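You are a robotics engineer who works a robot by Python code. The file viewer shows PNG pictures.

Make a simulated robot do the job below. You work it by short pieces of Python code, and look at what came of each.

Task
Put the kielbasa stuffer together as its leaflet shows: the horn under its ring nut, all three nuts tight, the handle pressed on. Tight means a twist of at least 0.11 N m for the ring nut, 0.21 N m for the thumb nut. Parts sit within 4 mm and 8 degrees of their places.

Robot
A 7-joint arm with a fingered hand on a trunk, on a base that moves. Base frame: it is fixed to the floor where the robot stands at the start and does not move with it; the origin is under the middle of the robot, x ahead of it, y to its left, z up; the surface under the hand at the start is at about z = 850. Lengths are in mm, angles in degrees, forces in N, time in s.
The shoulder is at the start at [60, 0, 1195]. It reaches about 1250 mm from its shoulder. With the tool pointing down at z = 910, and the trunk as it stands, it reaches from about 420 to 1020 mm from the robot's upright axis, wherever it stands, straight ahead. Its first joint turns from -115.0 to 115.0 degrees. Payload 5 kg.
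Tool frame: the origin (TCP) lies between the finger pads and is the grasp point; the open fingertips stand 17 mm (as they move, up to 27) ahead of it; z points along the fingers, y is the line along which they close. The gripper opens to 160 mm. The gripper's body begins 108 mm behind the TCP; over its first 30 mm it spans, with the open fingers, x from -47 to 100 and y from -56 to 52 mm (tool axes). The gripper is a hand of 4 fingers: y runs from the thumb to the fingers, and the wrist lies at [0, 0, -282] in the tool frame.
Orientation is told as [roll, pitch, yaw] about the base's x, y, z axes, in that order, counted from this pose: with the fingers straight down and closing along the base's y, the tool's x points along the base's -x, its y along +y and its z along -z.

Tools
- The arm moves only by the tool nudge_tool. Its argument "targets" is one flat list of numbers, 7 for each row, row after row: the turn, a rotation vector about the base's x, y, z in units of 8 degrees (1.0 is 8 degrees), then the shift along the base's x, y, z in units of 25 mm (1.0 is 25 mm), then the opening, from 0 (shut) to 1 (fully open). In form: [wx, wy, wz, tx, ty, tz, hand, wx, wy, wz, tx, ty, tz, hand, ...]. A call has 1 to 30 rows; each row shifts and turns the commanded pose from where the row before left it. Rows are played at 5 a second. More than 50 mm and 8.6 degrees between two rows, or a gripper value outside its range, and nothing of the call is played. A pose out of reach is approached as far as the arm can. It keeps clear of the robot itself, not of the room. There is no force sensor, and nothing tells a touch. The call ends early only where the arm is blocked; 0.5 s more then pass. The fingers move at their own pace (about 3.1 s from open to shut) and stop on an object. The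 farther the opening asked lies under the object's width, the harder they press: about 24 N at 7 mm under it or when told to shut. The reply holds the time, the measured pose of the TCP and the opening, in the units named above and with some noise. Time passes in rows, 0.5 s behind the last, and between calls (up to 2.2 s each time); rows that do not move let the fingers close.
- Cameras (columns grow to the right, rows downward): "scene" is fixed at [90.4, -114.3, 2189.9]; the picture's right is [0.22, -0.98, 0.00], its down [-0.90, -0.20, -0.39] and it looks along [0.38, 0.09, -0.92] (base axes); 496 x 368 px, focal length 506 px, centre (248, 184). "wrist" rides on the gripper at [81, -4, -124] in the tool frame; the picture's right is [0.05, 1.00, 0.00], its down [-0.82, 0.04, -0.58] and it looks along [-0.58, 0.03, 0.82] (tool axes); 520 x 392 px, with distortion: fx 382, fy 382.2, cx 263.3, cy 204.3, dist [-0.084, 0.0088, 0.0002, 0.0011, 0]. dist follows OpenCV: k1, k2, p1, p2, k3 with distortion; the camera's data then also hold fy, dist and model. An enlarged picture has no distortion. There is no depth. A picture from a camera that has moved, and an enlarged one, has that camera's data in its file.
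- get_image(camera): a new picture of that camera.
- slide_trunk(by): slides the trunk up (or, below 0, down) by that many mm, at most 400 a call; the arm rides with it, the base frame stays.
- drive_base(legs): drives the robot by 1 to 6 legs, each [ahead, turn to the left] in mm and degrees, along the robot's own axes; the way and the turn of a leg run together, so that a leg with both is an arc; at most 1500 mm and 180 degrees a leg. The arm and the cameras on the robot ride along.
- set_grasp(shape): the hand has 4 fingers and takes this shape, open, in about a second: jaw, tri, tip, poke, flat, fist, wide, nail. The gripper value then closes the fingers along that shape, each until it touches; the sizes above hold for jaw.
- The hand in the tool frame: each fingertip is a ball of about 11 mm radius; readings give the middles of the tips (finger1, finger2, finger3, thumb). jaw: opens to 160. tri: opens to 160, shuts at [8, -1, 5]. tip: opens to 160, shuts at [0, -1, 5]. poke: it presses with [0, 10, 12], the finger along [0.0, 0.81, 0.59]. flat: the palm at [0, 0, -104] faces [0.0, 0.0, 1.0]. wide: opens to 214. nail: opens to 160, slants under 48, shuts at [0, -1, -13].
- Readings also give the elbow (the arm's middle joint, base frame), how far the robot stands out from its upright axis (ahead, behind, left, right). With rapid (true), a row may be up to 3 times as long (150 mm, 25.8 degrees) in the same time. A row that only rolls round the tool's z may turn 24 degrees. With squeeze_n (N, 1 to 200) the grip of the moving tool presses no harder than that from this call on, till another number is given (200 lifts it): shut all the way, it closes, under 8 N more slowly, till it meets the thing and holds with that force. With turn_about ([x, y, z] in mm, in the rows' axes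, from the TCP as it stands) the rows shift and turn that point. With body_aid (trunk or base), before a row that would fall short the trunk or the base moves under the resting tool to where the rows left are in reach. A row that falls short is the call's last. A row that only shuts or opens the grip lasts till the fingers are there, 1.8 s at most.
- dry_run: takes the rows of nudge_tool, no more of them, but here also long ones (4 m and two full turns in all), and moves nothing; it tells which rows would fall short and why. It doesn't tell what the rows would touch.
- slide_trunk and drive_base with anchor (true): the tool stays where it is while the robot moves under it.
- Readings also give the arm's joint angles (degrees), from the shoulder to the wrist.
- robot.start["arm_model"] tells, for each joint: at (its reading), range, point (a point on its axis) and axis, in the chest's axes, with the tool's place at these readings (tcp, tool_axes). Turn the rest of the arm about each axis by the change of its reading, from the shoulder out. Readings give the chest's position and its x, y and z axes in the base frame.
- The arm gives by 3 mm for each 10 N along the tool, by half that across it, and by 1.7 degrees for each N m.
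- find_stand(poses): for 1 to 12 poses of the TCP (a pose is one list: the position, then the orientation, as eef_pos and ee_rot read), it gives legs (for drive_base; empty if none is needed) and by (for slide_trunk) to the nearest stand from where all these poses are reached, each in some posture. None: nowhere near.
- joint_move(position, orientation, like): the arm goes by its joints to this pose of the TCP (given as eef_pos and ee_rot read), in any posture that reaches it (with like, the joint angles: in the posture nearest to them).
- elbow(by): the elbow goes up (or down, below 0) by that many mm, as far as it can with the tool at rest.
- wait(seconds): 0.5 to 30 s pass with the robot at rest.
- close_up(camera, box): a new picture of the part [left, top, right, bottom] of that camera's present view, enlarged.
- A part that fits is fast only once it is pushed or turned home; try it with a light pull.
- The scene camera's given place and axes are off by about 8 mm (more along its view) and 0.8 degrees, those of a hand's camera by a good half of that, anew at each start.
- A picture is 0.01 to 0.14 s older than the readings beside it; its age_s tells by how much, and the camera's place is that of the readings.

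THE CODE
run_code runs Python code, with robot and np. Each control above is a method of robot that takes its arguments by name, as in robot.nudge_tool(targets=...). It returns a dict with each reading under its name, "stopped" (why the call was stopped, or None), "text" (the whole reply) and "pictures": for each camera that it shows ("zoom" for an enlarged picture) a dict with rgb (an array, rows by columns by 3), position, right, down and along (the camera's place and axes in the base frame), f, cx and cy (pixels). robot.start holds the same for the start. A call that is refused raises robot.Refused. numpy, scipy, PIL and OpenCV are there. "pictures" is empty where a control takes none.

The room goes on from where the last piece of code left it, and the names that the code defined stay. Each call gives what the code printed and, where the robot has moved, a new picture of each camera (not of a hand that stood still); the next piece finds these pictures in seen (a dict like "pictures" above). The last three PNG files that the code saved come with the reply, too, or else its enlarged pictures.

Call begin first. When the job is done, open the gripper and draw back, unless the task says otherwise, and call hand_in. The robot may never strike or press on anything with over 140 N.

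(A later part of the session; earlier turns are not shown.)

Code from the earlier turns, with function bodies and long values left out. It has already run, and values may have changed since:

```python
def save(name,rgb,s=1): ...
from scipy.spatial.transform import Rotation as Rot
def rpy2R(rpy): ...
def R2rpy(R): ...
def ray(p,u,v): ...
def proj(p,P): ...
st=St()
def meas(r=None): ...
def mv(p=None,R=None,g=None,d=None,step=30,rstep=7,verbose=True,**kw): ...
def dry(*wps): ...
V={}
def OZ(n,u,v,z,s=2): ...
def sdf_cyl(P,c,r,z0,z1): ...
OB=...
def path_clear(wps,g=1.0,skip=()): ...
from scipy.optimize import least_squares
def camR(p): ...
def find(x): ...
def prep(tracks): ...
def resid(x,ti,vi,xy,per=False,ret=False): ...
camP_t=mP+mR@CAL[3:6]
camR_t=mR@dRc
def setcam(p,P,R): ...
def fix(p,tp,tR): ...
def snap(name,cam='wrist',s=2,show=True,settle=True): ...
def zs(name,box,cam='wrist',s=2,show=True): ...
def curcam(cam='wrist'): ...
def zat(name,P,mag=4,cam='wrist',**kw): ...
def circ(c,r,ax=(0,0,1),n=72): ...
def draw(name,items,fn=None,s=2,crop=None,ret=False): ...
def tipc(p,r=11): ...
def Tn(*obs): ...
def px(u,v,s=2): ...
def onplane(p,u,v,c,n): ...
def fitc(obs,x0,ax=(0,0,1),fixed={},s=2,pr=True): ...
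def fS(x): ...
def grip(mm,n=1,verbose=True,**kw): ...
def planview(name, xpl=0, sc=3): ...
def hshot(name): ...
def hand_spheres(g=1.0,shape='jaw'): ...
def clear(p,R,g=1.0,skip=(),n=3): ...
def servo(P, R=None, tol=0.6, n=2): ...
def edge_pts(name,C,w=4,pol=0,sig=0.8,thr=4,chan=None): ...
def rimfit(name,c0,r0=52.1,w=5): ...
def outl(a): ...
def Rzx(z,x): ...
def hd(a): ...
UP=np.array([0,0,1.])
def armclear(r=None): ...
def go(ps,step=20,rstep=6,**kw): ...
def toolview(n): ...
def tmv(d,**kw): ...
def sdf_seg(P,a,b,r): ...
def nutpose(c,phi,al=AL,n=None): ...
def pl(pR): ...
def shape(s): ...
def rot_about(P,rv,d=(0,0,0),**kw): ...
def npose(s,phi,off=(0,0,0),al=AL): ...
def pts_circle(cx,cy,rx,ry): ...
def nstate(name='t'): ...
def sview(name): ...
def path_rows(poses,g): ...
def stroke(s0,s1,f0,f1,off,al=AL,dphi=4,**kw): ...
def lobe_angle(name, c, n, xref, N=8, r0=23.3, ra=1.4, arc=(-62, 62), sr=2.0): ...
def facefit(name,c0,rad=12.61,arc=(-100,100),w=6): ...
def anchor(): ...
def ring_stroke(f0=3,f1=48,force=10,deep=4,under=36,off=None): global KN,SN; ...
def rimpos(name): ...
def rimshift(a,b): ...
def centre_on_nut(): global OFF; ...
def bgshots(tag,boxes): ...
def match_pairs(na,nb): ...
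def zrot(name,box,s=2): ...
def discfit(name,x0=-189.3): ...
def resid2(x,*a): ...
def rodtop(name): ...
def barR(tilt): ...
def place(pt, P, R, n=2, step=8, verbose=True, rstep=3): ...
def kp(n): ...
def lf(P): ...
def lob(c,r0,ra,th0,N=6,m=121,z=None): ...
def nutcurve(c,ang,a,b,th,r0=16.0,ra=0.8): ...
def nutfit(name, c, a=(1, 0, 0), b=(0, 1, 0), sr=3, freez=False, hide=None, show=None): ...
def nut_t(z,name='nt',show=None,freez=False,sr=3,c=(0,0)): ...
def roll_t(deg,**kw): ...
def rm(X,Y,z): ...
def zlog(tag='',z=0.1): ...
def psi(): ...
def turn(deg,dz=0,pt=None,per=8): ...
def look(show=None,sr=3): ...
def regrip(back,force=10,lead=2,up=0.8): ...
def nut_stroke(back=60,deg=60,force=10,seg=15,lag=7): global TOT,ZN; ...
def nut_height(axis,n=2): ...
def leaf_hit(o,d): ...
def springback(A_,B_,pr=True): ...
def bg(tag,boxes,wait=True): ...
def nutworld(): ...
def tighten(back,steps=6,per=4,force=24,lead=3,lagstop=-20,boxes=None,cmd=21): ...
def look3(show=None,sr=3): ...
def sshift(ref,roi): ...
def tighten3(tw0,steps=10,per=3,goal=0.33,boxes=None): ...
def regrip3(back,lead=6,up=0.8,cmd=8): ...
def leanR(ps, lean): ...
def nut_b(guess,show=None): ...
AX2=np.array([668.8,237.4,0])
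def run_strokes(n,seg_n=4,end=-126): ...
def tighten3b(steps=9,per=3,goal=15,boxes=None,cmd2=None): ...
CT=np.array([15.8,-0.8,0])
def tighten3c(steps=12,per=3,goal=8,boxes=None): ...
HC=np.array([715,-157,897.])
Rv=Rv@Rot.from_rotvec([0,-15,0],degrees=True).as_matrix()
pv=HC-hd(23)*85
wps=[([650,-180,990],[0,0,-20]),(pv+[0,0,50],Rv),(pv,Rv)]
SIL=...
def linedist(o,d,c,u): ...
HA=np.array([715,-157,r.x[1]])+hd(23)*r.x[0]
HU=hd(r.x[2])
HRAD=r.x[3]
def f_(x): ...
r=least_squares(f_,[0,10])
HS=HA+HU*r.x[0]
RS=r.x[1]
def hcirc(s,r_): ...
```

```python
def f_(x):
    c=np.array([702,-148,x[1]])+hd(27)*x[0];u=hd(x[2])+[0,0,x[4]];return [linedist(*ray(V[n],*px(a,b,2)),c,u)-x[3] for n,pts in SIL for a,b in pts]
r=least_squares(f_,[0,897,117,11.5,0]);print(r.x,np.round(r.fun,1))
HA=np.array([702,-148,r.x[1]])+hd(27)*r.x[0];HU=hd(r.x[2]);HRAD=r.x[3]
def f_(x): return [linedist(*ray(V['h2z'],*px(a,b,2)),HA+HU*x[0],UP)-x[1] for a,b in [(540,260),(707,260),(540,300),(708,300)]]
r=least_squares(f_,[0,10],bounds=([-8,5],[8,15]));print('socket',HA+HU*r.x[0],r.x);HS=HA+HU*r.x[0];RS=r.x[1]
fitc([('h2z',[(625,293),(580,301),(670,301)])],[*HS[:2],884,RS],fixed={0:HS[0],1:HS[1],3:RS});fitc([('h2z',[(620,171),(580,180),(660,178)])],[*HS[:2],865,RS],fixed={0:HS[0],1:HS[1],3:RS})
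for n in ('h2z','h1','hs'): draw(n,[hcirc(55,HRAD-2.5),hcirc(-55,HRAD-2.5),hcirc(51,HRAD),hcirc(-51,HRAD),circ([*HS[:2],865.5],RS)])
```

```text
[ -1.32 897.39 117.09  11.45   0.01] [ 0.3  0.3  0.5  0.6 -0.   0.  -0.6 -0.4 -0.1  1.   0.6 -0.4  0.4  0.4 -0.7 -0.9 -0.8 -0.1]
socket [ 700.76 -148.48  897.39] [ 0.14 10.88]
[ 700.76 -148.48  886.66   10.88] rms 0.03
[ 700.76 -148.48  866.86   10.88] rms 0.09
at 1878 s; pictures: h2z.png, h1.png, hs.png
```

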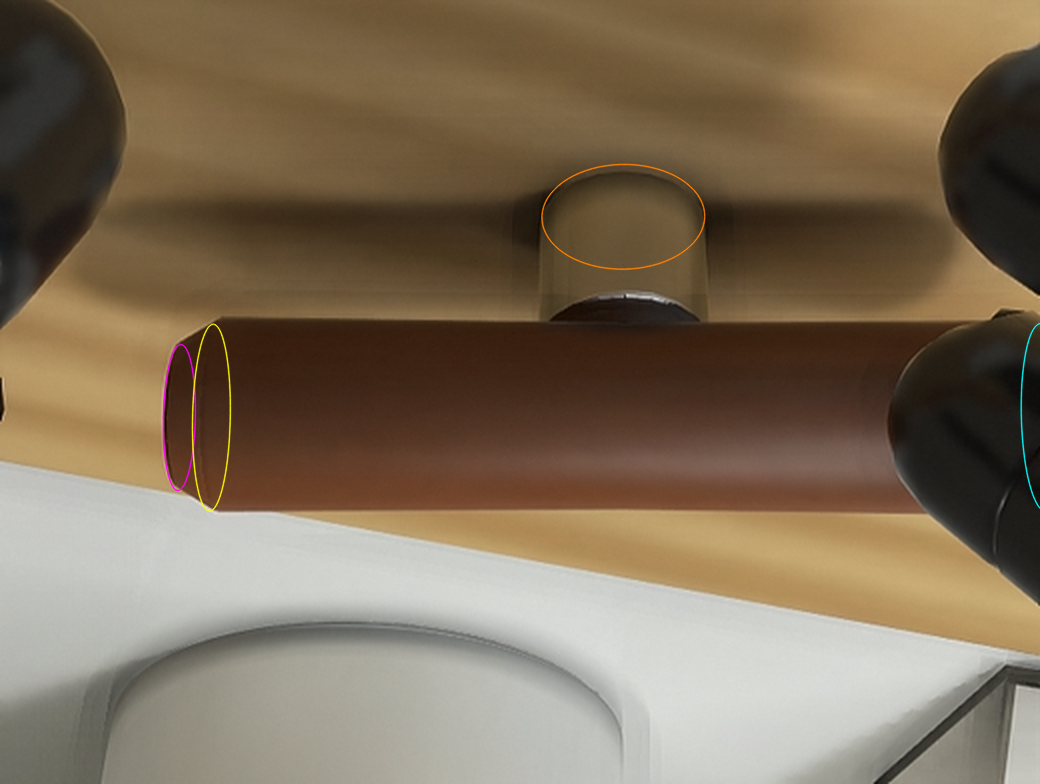

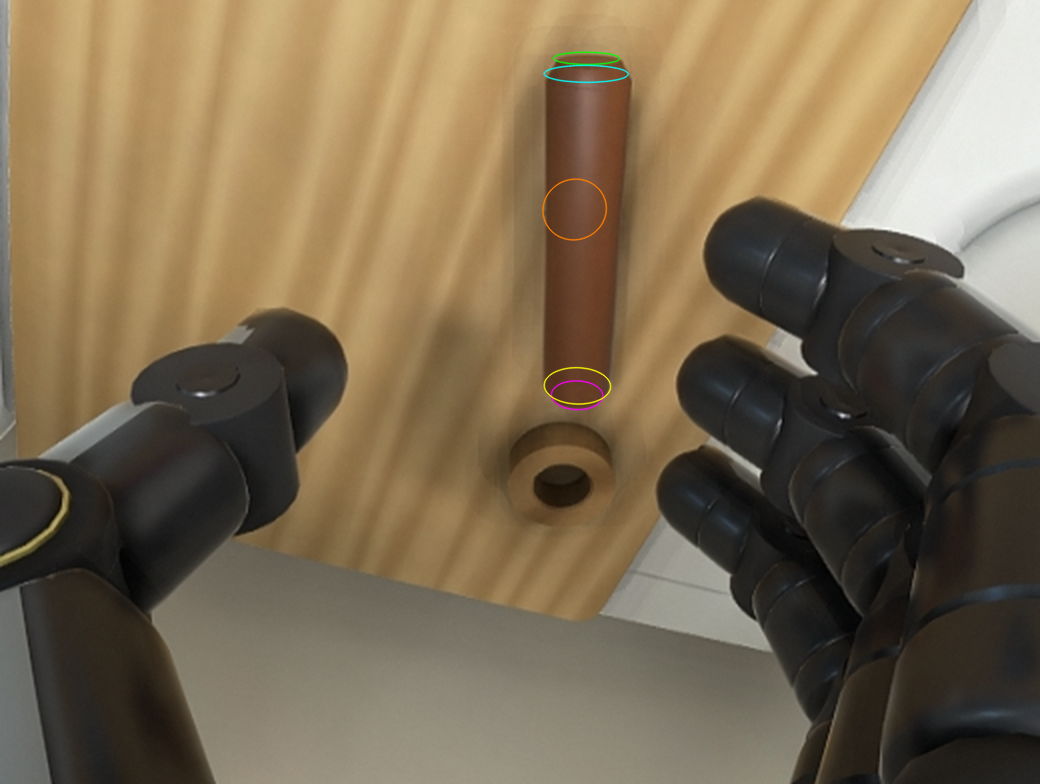

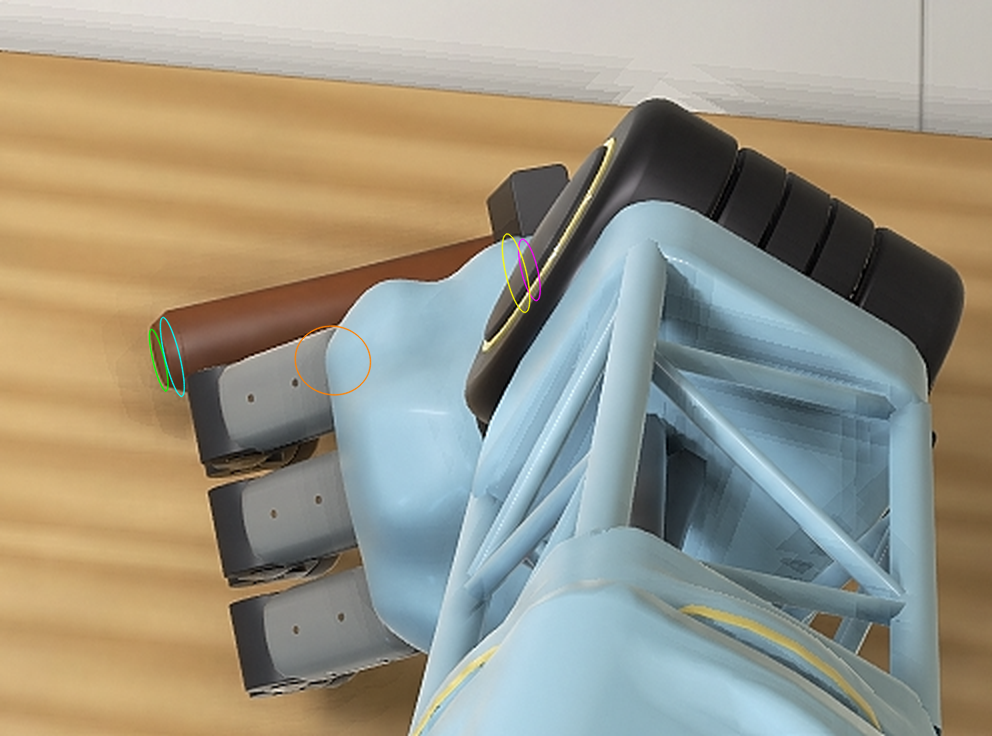

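```python
HS=np.array([701.0,-148.5,896.8]);HP=np.array([0,-0.6,5.2]);LEAN=15
def handR(dirdeg,lean=LEAN): return Rot.from_rotvec([0,0,dirdeg-96.5],degrees=True).as_matrix()@barR(lean)
Rh=handR(117.1);OB['handle']=lambda P:sdf_seg(P,HS-HU*45,HS+HU*45,12)
up=-Rh[:,2]
wps=[(st.p+[0,0,70],st.R),([650,-170,990],[0,0,-20]),(HS+up*70-Rh@HP,Rh),(HS+up*32-Rh@HP,Rh)]
dry(*wps);path_clear(wps+[(HS-Rh@HP,Rh)],0.3)
go(wps[:2],step=20,rstep=8);grip(50,3);go(wps[2:],step=15,rstep=8)
place(HP,HS+up*25,Rh,n=2)
def hmodel(c=None,u=None,dn=-UP):
    c=HS if c is None else c;u=HU if u is None else u
    return [circ(c+u*54.5,HRAD-2.5,u),circ(c-u*54.5,HRAD-2.5,u),circ(c+u*50.5,HRAD,u),circ(c-u*50.5,HRAD,u),circ(c+dn*31.3,RS,dn),circ(c+dn*11,RS,dn)]
snap('h3',show=False);draw('h3',hmodel())
```

```text
every row is in reach
fingertips at the last pose, as now bent (base frame): [[720.0, -105.0, 939.0], [734.0, -132.0, 938.0], [747.0, -159.0, 938.0], [654.0, -172.0, 917.0]]
[ 636.76 -190.21  995.  ] [(30, 'handle', 6), (34, 'board', 16), (76, 'holder', 21)]
[ 650. -170.  990.] [(65, 'handle', 6), (104, 'board', 16), (123, 'holder', 21)]
[ 684.19 -157.1   969.59] [(55, 'handle', 16), (78, 'board', 21), (100, 'holder', 6)]
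[ 692.94 -152.62  932.89] [(24, 'handle', 16), (41, 'board', 21), (74, 'holder', 6)]
[ 700.32 -148.85  901.98] [(10, 'board', 21), (12, 'handle', 21), (61, 'holder', 6)]
t=1878.9 pos [ 637.1 -190.6  996.4] rot [ -0.1 -14.8  22.9] open 69.4 | err [ 0.34 -0.39  1.4 ] [-0.17  0.15 -0.13] | stop None
    elbow [204.7, -161.4, 1547.7] [28.6, 40.3, 15.7, 94.2, -0.8, 35.1, -130.0] [(189, 'rwall'), (232, 'shelf'), (292, 'towel')]
t=1880.5 pos [ 650.9 -169.5  989.8] rot [ -0.1  -0.1 -20.2] open 69.4 | err [ 0.9  0.5 -0.2] [-0.13 -0.06 -0.2 ] | stop None
    elbow [268.7, -73.8, 1517.6] [10.1, 45.4, -3.4, 81.9, 2.9, 52.8, -84.2] [(178, 'shelf'), (223, 'towel'), (229, 'rwall')]
open 49.7 [[30.1, 34.6, 5.4], [0.1, 35.3, 6.0], [-30.1, 36.1, 6.1], [0.3, -37.8, 3.8]]
t=1883.7 pos [ 684.1 -159.4  968.7] rot [ 15.2   0.1 -63.1] open 49.7 | err [-0.09 -2.3  -0.89] [ 0.18 -0.13 -0.2 ] | stop None
    elbow [265.8, -78.0, 1519.3] [11.0, 45.1, -5.1, 87.3, 22.1, 38.3, -57.8] [(208, 'rwall'), (218, 'shelf'), (233, 'towel')]
t=1884.7 pos [ 693.  -152.   934.6] rot [ 15.2  -0.3 -62.9] open 49.7 | err [0.06 0.62 1.71] [-0.18 -0.31  0.  ] | stop None
    elbow [283.6, -80.5, 1497.3] [11.0, 48.2, -4.2, 86.3, 22.4, 36.0, -58.0] [(206, 'towel'), (216, 'rwall'), (234, 'shelf')]
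pt at [ 696.  -151.1  919.3] cmd [ 694.8 -151.3  918.9] [ 15.2  -0.3 -62.9] 49.7
at 1887 s; pictures: scene, wrist, h3.png
```

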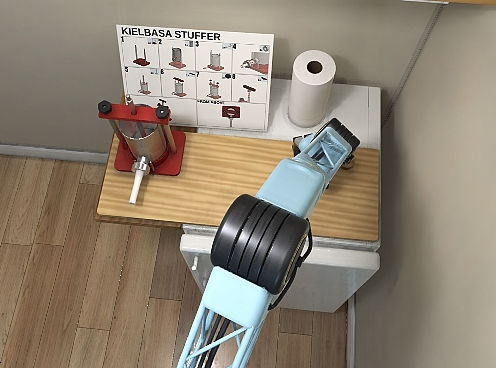

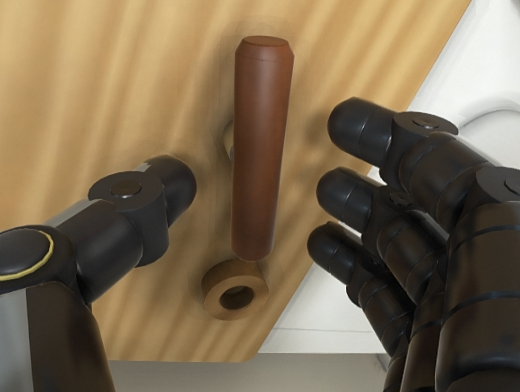

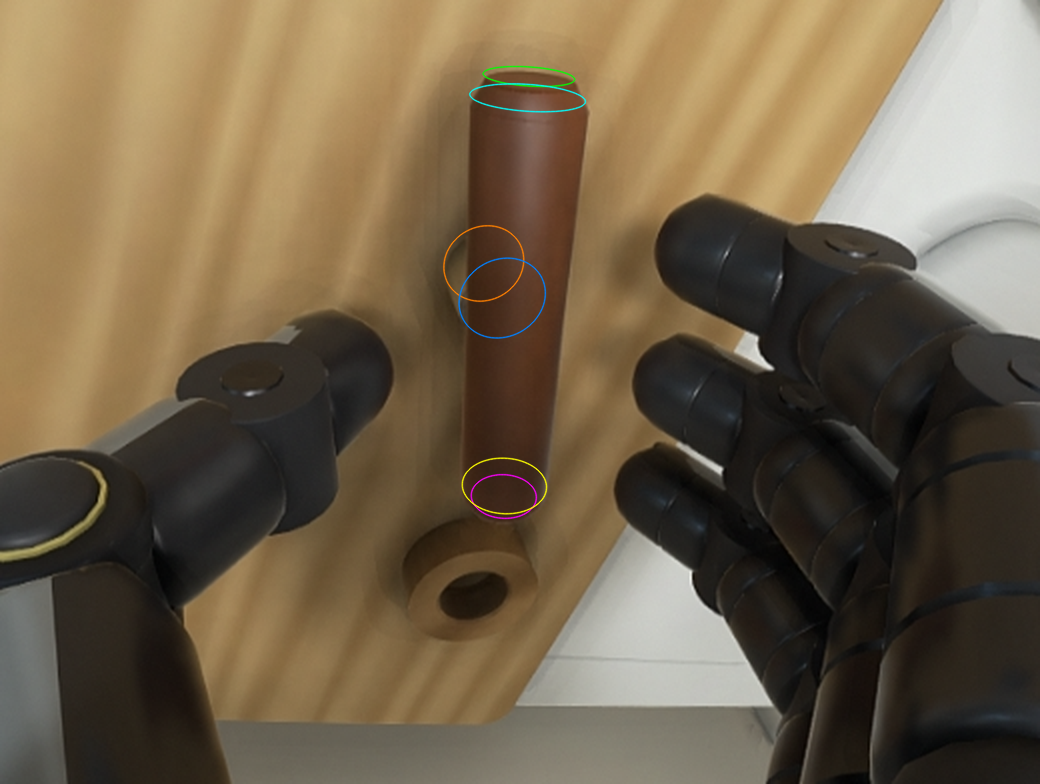

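```python
HS=HS-HU*1.3+[0,0,0.4]
place(HP,HS,Rh,n=3,step=6)
snap('h4',show=False);draw('h4',hmodel())
zs('h4a',[200,20,200+130,20+98],show=False);draw('h4a',hmodel())
zs('h4b',[185,115,185+130,115+98],show=False);draw('h4b',hmodel())
zs('h4c',[190,225,190+130,225+98],show=False)
```

```text
pt at [ 703.1 -150.3  897.4] cmd [ 701.8 -150.1  897.3] [ 15.2  -0.3 -62.9] 49.7
at 1890 s; pictures: scene, wrist, h4.png, h4a.png, h4b.png
```

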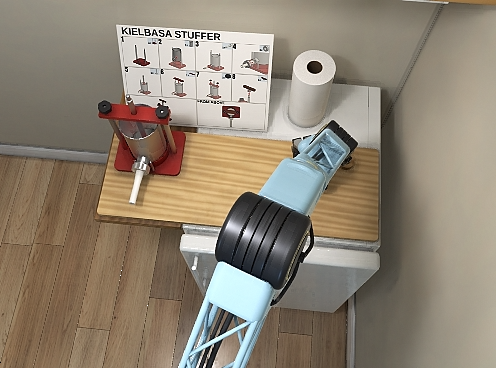

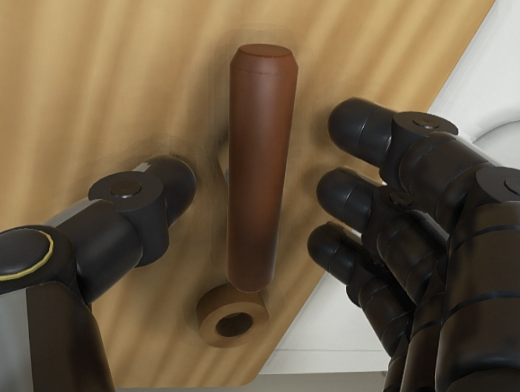

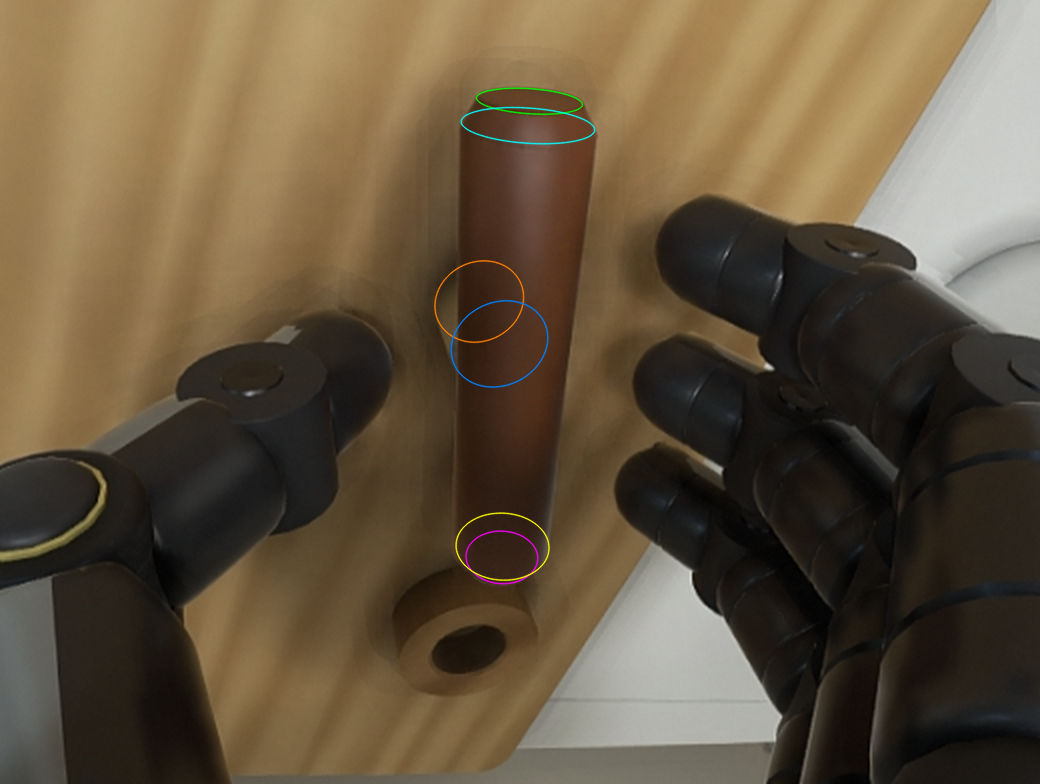

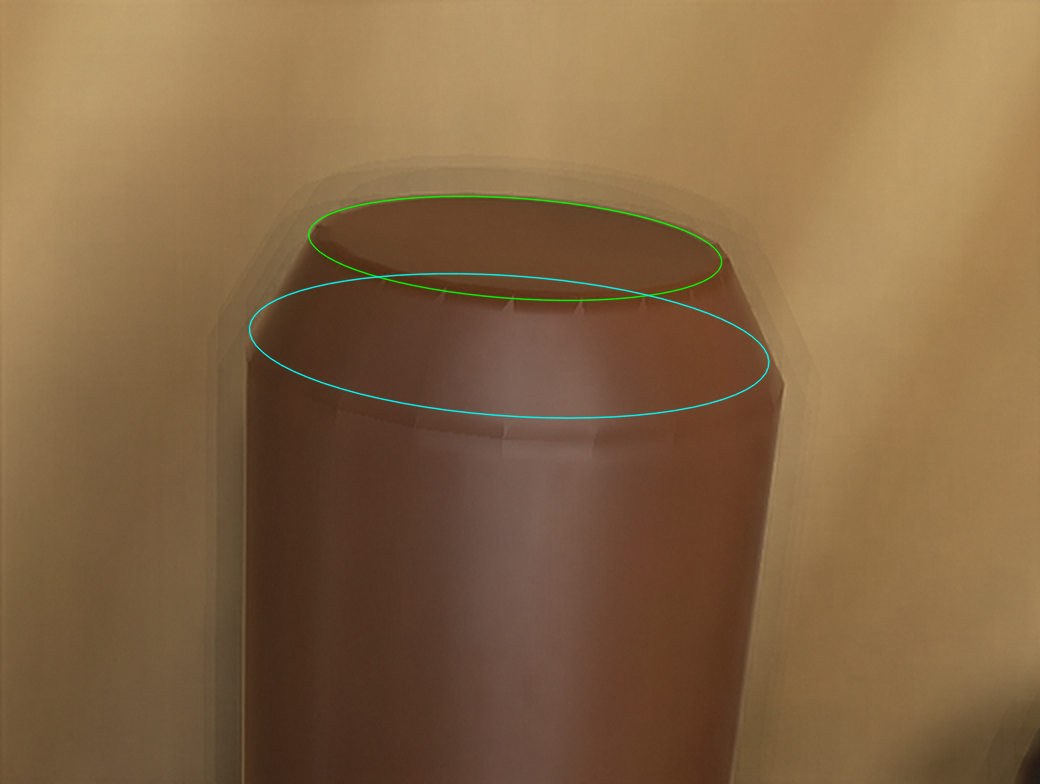

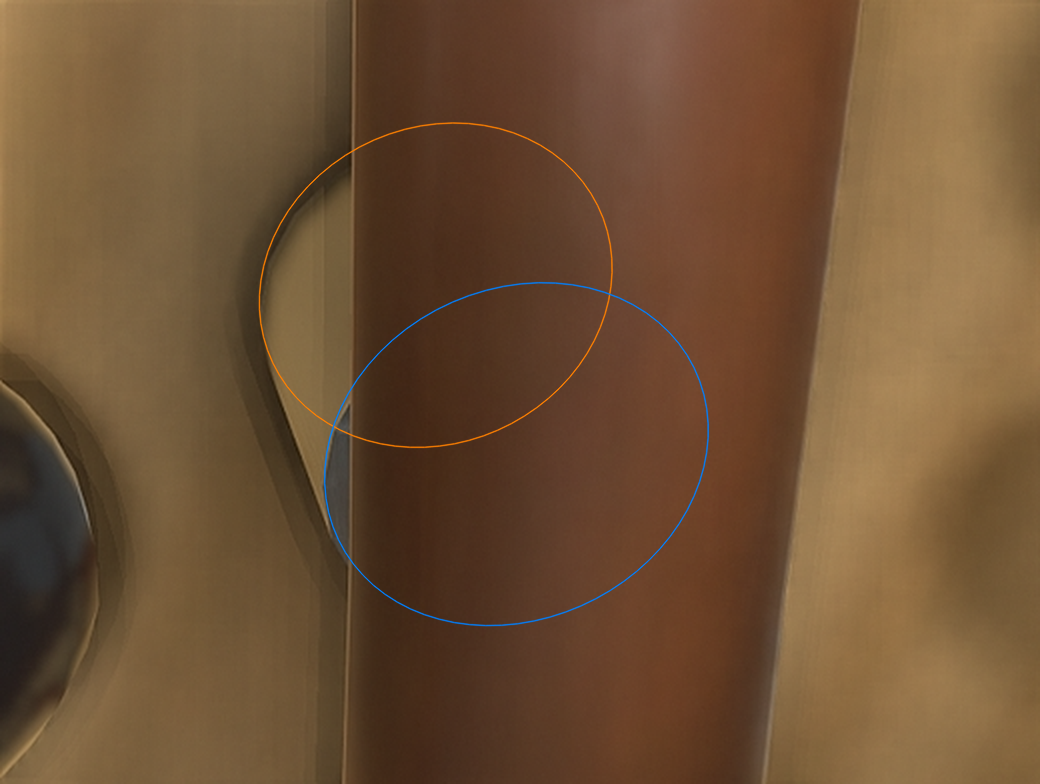

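```python
HRAD=11.75
def b2t(name,P,vec=False):
    p=V[name];Rc=camR_t@camR(p).T
    return Rc@np.array(P) if vec else camP_t+Rc@(np.array(P)-p['position'])
q=np.mean([b2t(n,HS) for n in ('h4','h4a','h4b')],0);print('axis in tool',q,b2t('h4a',HU,True),b2t('h4a',-UP,True))
d=q-HP;d[0]=0
if np.linalg.norm(d)>0.6: tmv(d*0.9)
st.last=robot.wait(seconds=0.5)
def hshots(tag):
    zs(tag+'a',[200,20,200+130,20+98],show=False);zs(tag+'b',[185,115,185+130,115+98],show=False);zs(tag+'c',[190,225,190+130,225+98],show=False)
    return [tag+k for k in 'abc']
a_=hshots('h5');HT=np.mean([b2t(n,HS) for n in a_],0);UT=b2t('h5a',HU,True);DT=b2t('h5a',-UP,True);print(HT,UT,DT)
grip(30,3);grip(16,6,squeeze_n=4);b_=hshots('h6');grip(16,3,squeeze_n=9);c_=hshots('h7')
def hsheet(tags,fn,c,u,dn):
    rows=[np.hstack([draw(toolview(t+k),hmodel(c,u,dn),s=1,ret=True) for k in 'abc']) for t in tags];save(fn,np.vstack(rows))
hsheet(['h5','h6','h7'],'hh.png',HT,UT,DT)
```

```text
axis in tool [ 0.91 -0.59  5.03] [ 1.  0. -0.] [ 0.   -0.26  0.97]
[ 0.91 -0.59  5.03] [ 1.  0. -0.] [ 0.   -0.26  0.97]
open 30.6 [[29.8, 24.8, 5.7], [-0.1, 25.4, 7.2], [-30.1, 25.9, 6.3], [0.1, -27.0, 3.9]]
open 22.3 [[29.5, 20.2, 5.4], [0.3, 19.9, 6.6], [-30.1, 19.9, 6.0], [-0.4, -23.6, 4.1]]
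open 21.5 [[29.6, 20.1, 6.0], [0.3, 19.9, 6.6], [-30.1, 19.9, 6.0], [0.2, -23.3, 3.3]]
at 1895 s; pictures: scene, wrist, hh.png
```

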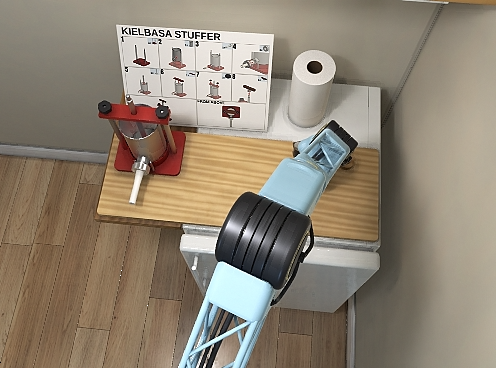

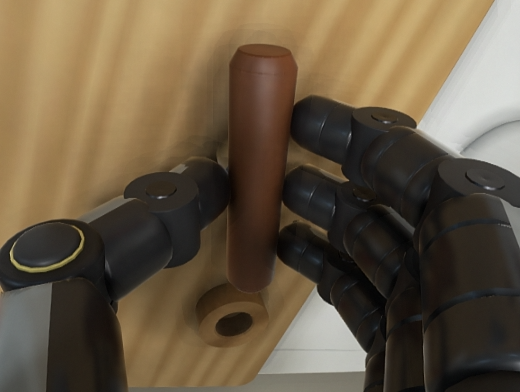

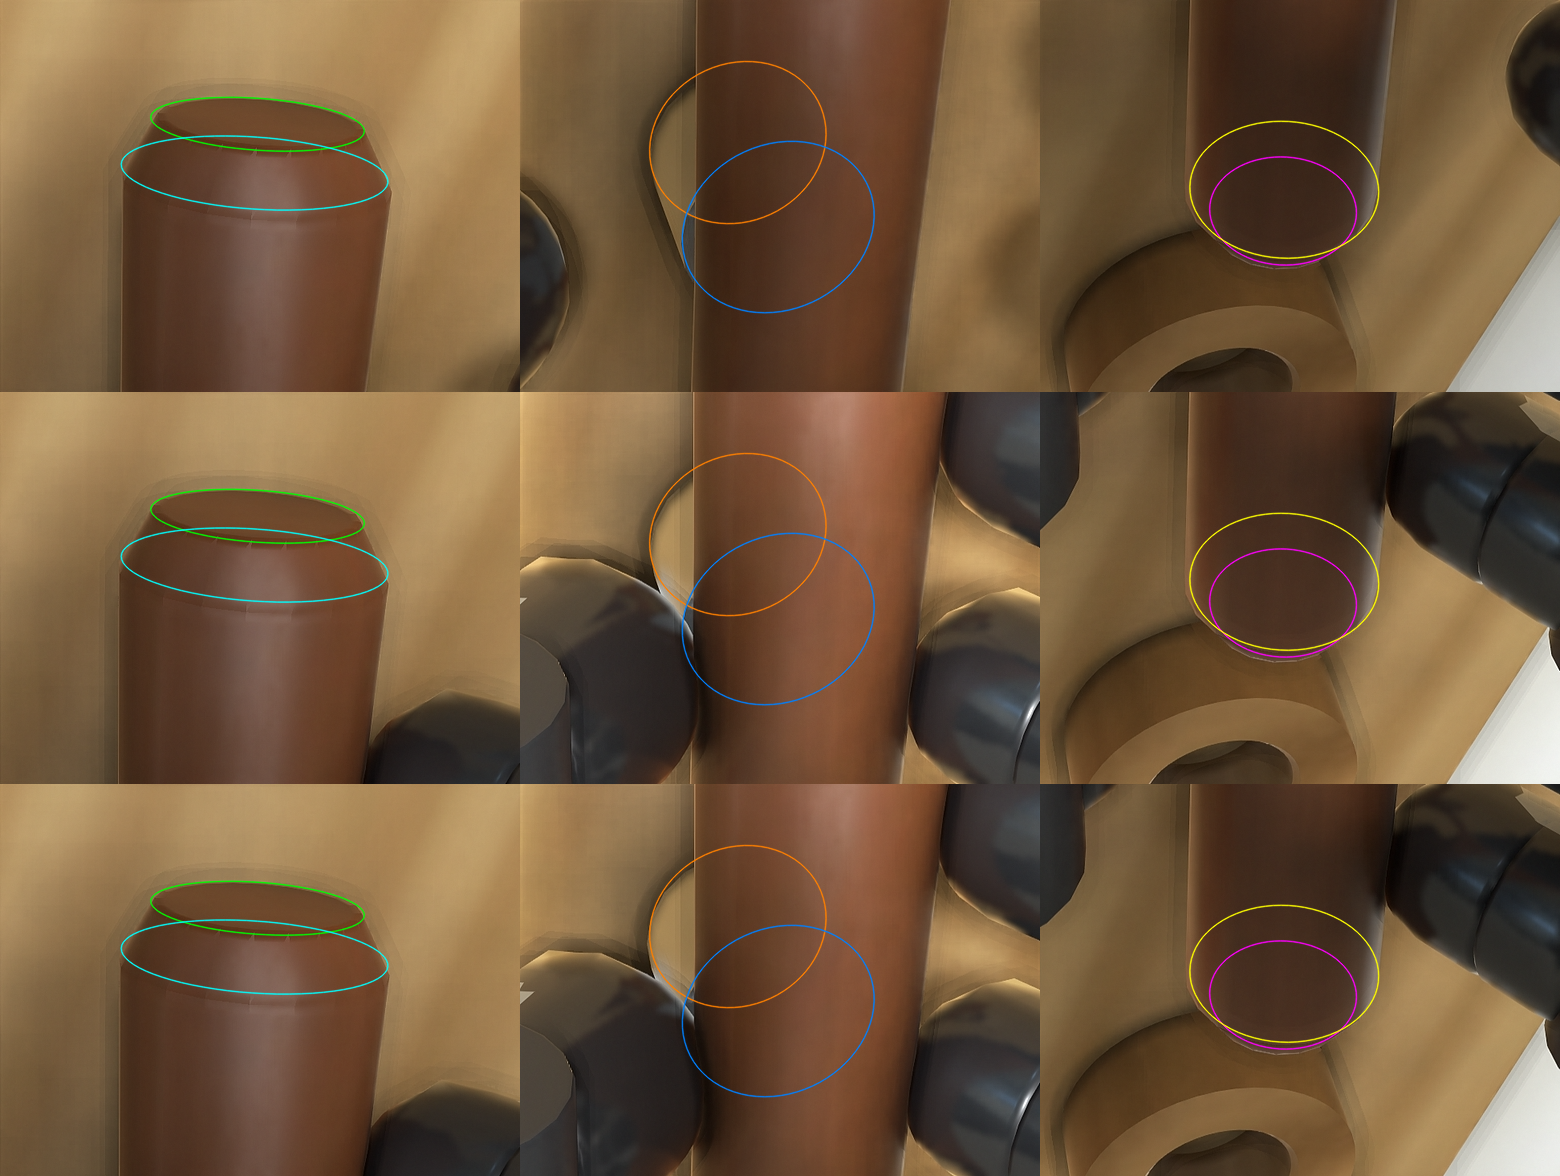

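```python
mv(d=[0,0,10],step=3);mv(d=[0,0,50],step=10);st.last=robot.wait(seconds=0.5);hshots('h8')
hsheet(['h7','h8'],'hh.png',HT,UT,DT);print(st.last['opening'])
OB.pop('handle')
SBt=HT+DT*31.3-UT*0.4;print('socket mouth in tool',SBt)
Rp=handR(96.6);RT=np.array([659.6,307.8,1171.8])
pv=RT+[0,0,9]+hd(6.6)*13-hd(96.6)*15-Rp@SBt
wps=[([650,-120,1060],Rh),([610,60,1200],handR(100)),([640,200,1220],Rp),(pv,Rp)]
dry(*wps);path_clear(wps,0.15)
```

```text
t=1896.3 pos [ 701.6 -149.9  912. ] rot [ 15.2  -0.3 -62.9] open 21.1 | err [ 0.45  0.52 -0.46] [-0.18 -0.31  0.  ] | stop None
t=1897.7 pos [ 700.3 -148.9  963.1] rot [ 15.3  -0.3 -62.9] open 21.1 | err [-0.85  1.52  0.64] [-0.13 -0.4   0.  ] | stop None
21.1
socket mouth in tool [ 0.64 -8.78 35.24]
every row is in reach
fingertips at the last pose, as now bent (base frame): [[692.0, 326.0, 1217.0], [695.0, 297.0, 1217.0], [699.0, 267.0, 1217.0], [653.0, 292.0, 1208.0]]
[ 650. -120. 1060.] [(74, 'board', 21), (91, 'holder', 6), (92, 'towel', 8)]
[ 610.   60. 1200.] [(130, 'shelf', 0), (139, 'towel', 7), (147, 'nR', 16)]
[ 640.  200. 1220.] [(72, 'rod', 16), (85, 'shelf', 0), (93, 'nR', 16)]
[ 673.68  293.69 1217.11] [(23, 'rod', 21), (41, 'shelf', 0), (83, 'nR', 21)]
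at 1898 s; pictures: scene, wrist, hh.png
```

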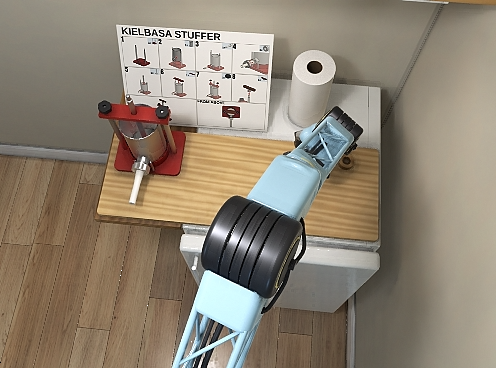

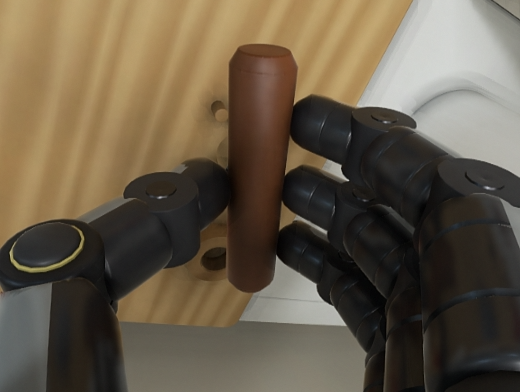

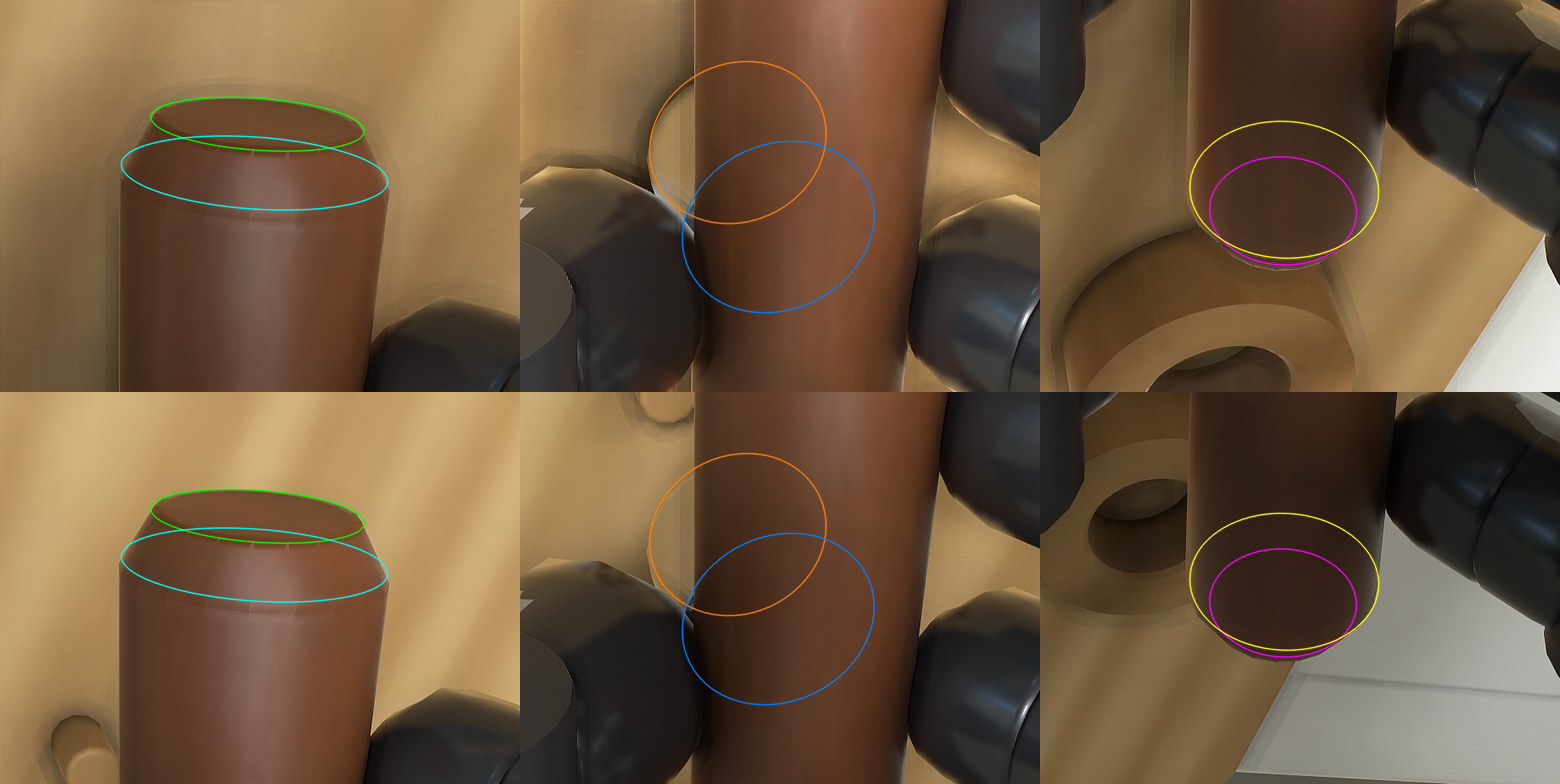

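```python
zs('peg',[190,85,190+65,85+49])
ok=go(wps,step=18,rstep=5)
place(SBt,RT+[0,0,8]+hd(6.6)*13-hd(96.6)*15,Rp,n=2);print(armclear())
snap('g1',show=False);draw('g1',[circ(RT,5),circ(RT,3)])
zs('g1z',[165,80,165+130,80+98],show=False);draw('g1z',[circ(RT,5),circ(RT,3),circ(RT-[0,0,19],6.5)])
```

```text
t=1900.1 pos [ 651.9 -120.  1061. ] rot [ 15.1  -0.1 -62.9] open 21.1 | err [1.9 0.  1. ] [-0.04 -0.13  0.  ] | stop None
    elbow [207.0, -47.6, 1579.6] [7.5, 35.0, -6.5, 93.0, 20.0, 42.1, -53.5] [(169, 'shelf'), (252, 'rwall'), (310, 'towel')]
t=1903.2 pos [ 610.2   60.1 1200.9] rot [ 15.    0.  -80.2] open 21.1 | err [0.2 0.1 0.9] [-0.   0.  -0.2] | stop None
    elbow [108.0, 54.1, 1642.7] [-17.1, 21.9, -16.2, 95.9, 10.5, 48.5, -13.4] [(133, 'shelf'), (356, 'rod'), (363, 'nR')]
t=1905.4 pos [ 640.7  199.9 1218.9] rot [ 14.9   0.  -83.3] open 20.8 | err [ 0.7 -0.1 -1.1] [-0.01  0.1   0.1 ] | stop None
    elbow [132.8, 108.7, 1617.9] [-27.3, 27.2, -15.9, 85.3, 6.7, 53.8, 3.7] [(87, 'shelf'), (293, 'rod'), (334, 'nR')]
t=1907.0 pos [ 672.8  293.7 1218.3] rot [ 15.1   0.  -83.3] open 20.8 | err [-0.88  0.01  1.19] [ 0.01 -0.1   0.1 ] | stop None
    elbow [164.3, 161.1, 1584.2] [-32.3, 34.5, -16.5, 74.0, 7.0, 58.0, 9.9] [(45, 'shelf'), (268, 'rod'), (327, 'nR')]
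pt at [ 675.2  294.1 1179.9] cmd [ 675.1  293.4 1180. ] [ 15.2   0.  -83.3] 20.8
[(44, 'shelf'), (265, 'rod'), (325, 'nR')]
at 1909 s; pictures: scene, wrist, peg.png, g1.png, g1z.png
```

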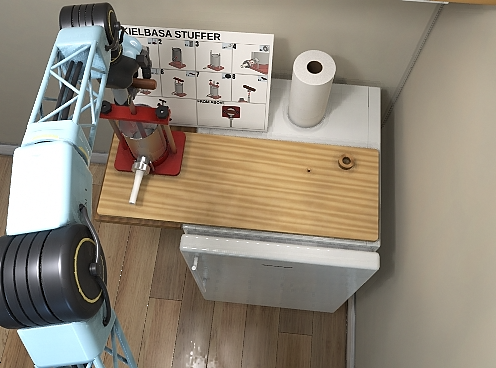

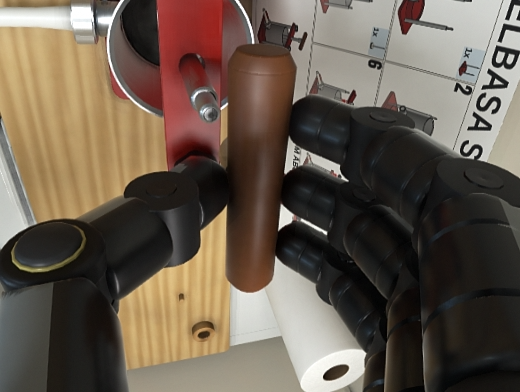

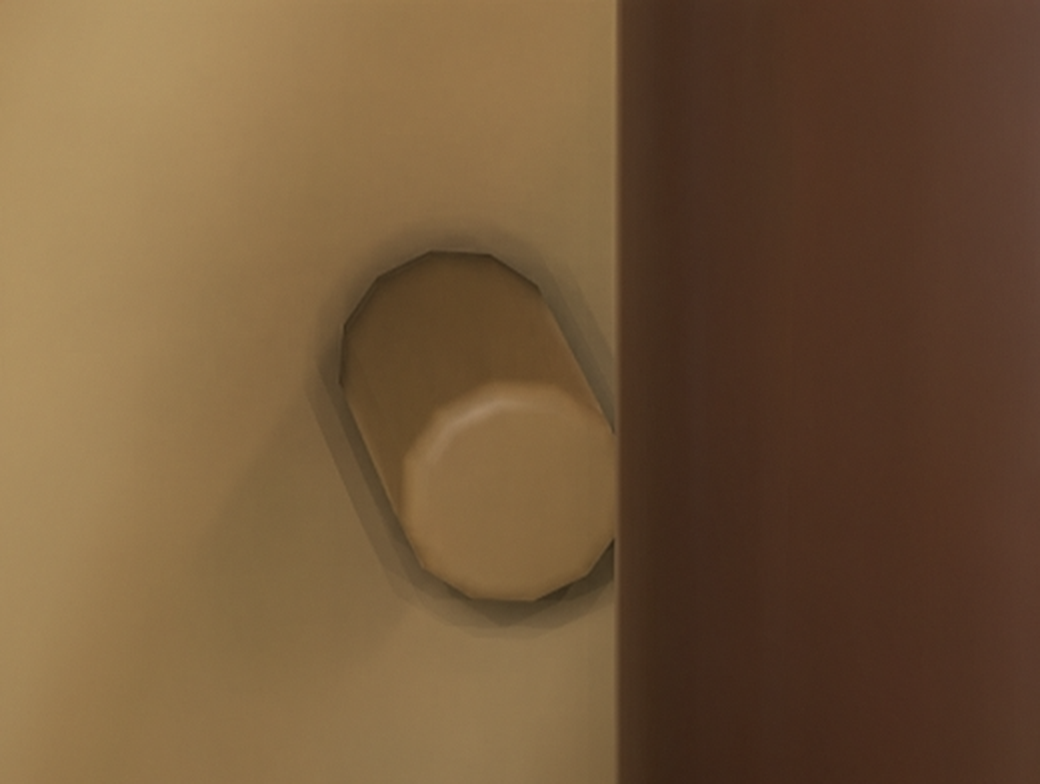

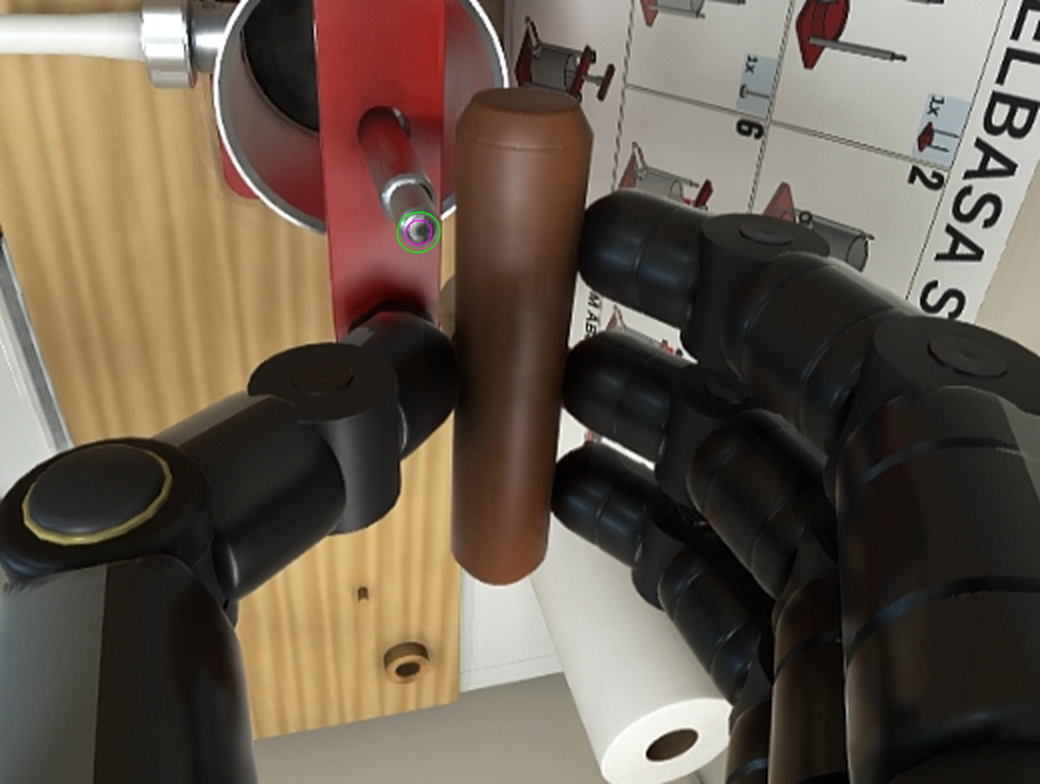

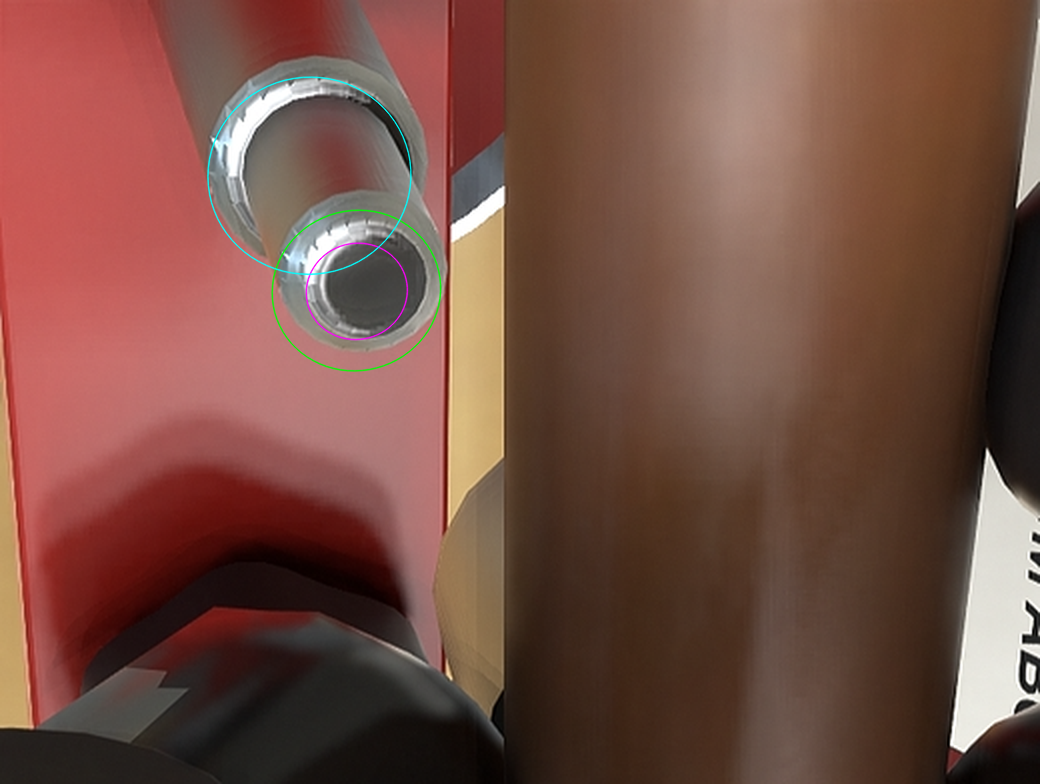

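```python
def hfit(obsL,obsS,x0=(0,0)):
    # obsL: grip silhouette points, obsS: points on the socket's mouth rim; unknown: y shift, roll
    def pose(x):
        c=HT+[0,x[0],0];dn=Rot.from_rotvec(UT*x[1],degrees=True).apply(DT);return c,dn
    def f(x):
        c,dn=pose(x);o=[]
        for n,pts in obsL: o+=[linedist(*ray(V[toolview(n)],*px(a,b,2)),c,UT)-11.85 for a,b in pts]
        for n,pts in obsS:
            uv=proj(V[toolview(n)],circ(c+dn*30.7-UT*0.6,10.8,dn,360));sc=175/V[n]['f']
            o+=[np.linalg.norm(uv-np.array(px(a,b,2)),axis=1).min()*sc for a,b in pts]
        return o
    r=least_squares(f,x0,diff_step=1e-3,x_scale=[1,2]);print(r.x,np.round(r.fun,2));return r.x,pose(r.x)
x0_,_=hfit([('h4b',[(353,50),(350,400),(343,750),(858,50),(815,400),(768,750)])],[('h4b',[(350,178),(300,215),(272,265),(265,310)])],(0.1,0.1))
x1_,(c1,dn1)=hfit([('g1z',[(505,100),(504,400),(504,700),(1036,50),(952,700)])],[('g1z',[(503,458),(465,488),(441,540),(433,590)])],(-0.5,-3))
tp,tR=meas();tv=toolview('g1z')
for z in (1171,1171.8,1172.6):
    o,d=ray(V[tv],*px(370,284,2));o=tp+tR@o;d=tR@d;print(z,o+d*(z-o[2])/d[2],OZ('g1z',370,284,z))
print('shoulder',OZ('g1z',318,160,1152),'rod at bar',OZ('g1',383,130,1094.5))
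```

```text
[ 0.07 -0.31] [-0.24 -0.26 -0.07  0.07 -0.12 -0.56  0.37  0.09  0.12  0.08]
[-0.35 -1.31] [-0.1  -0.16 -0.27  0.05 -0.58  0.02  0.25  0.07  0.16]
1171 [ 660.97  308.27 1171.  ] [ 660.51  308.   1171.  ]
1171.8 [ 660.81  308.58 1171.8 ] [ 660.35  308.31 1171.8 ]
1172.6 [ 660.65  308.9  1172.6 ] [ 660.19  308.62 1172.6 ]
shoulder [ 660.16  308.68 1152.  ] rod at bar [ 660.15  310.66 1094.5 ]
at 1909 s; pictures: none, as the robot has not moved
```

```python
SBt=c1+dn1*31.3-UT*0.6;RTm=np.array([660.7,308.5,1171.8]);print(SBt)
Rp=handR(96.6,14.2);print(Rp@dn1)
place(SBt,RTm+[0,0,7],Rp,n=1,step=6)
place(SBt,RTm+[0,0,3],Rp,n=3,step=3)
def hlog(tag):
    st.last=robot.wait(seconds=0.5);hshots(tag);tp,tR=meas();print(tag,'mouth',np.round(tp+tR@SBt,1),'cmd z %.1f'%(st.p+st.R@SBt)[2],st.last['opening'],R2rpy(tR))
hlog('g2')
mv(d=[0,0,-5],step=1,verbose=False);hlog('g3')
mv(d=[0,0,-3],step=1,verbose=False);hlog('g4')
hsheet(['g2','g3','g4'],'hh.png',c1,UT,dn1);snap('g4f')
```

```text
[ 0.44 -8.44 35.42]
[ 0.01  0.   -1.  ]
pt at [ 662.6  308.6 1179.9] cmd [ 660.9  307.9 1178.7] [ 14.4  -0.1 -83.4] 20.9
pt at [ 660.2  310.2 1174.3] cmd [ 660.4  309.7 1174.7] [ 14.2  -0.  -83.3] 20.9
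g2 mouth [ 660.   310.  1174.3] cmd z 1174.7 20.9 [ 14.2  -0.  -83.3]
g3 mouth [ 660.8  309.6 1169.5] cmd z 1169.7 20.2 [ 14.2  -0.  -83.3]
g4 mouth [ 660.9  309.  1166.1] cmd z 1166.7 20.7 [ 14.2  -0.  -83.3]
at 1917 s; pictures: scene, wrist, hh.png, g4f.png
```

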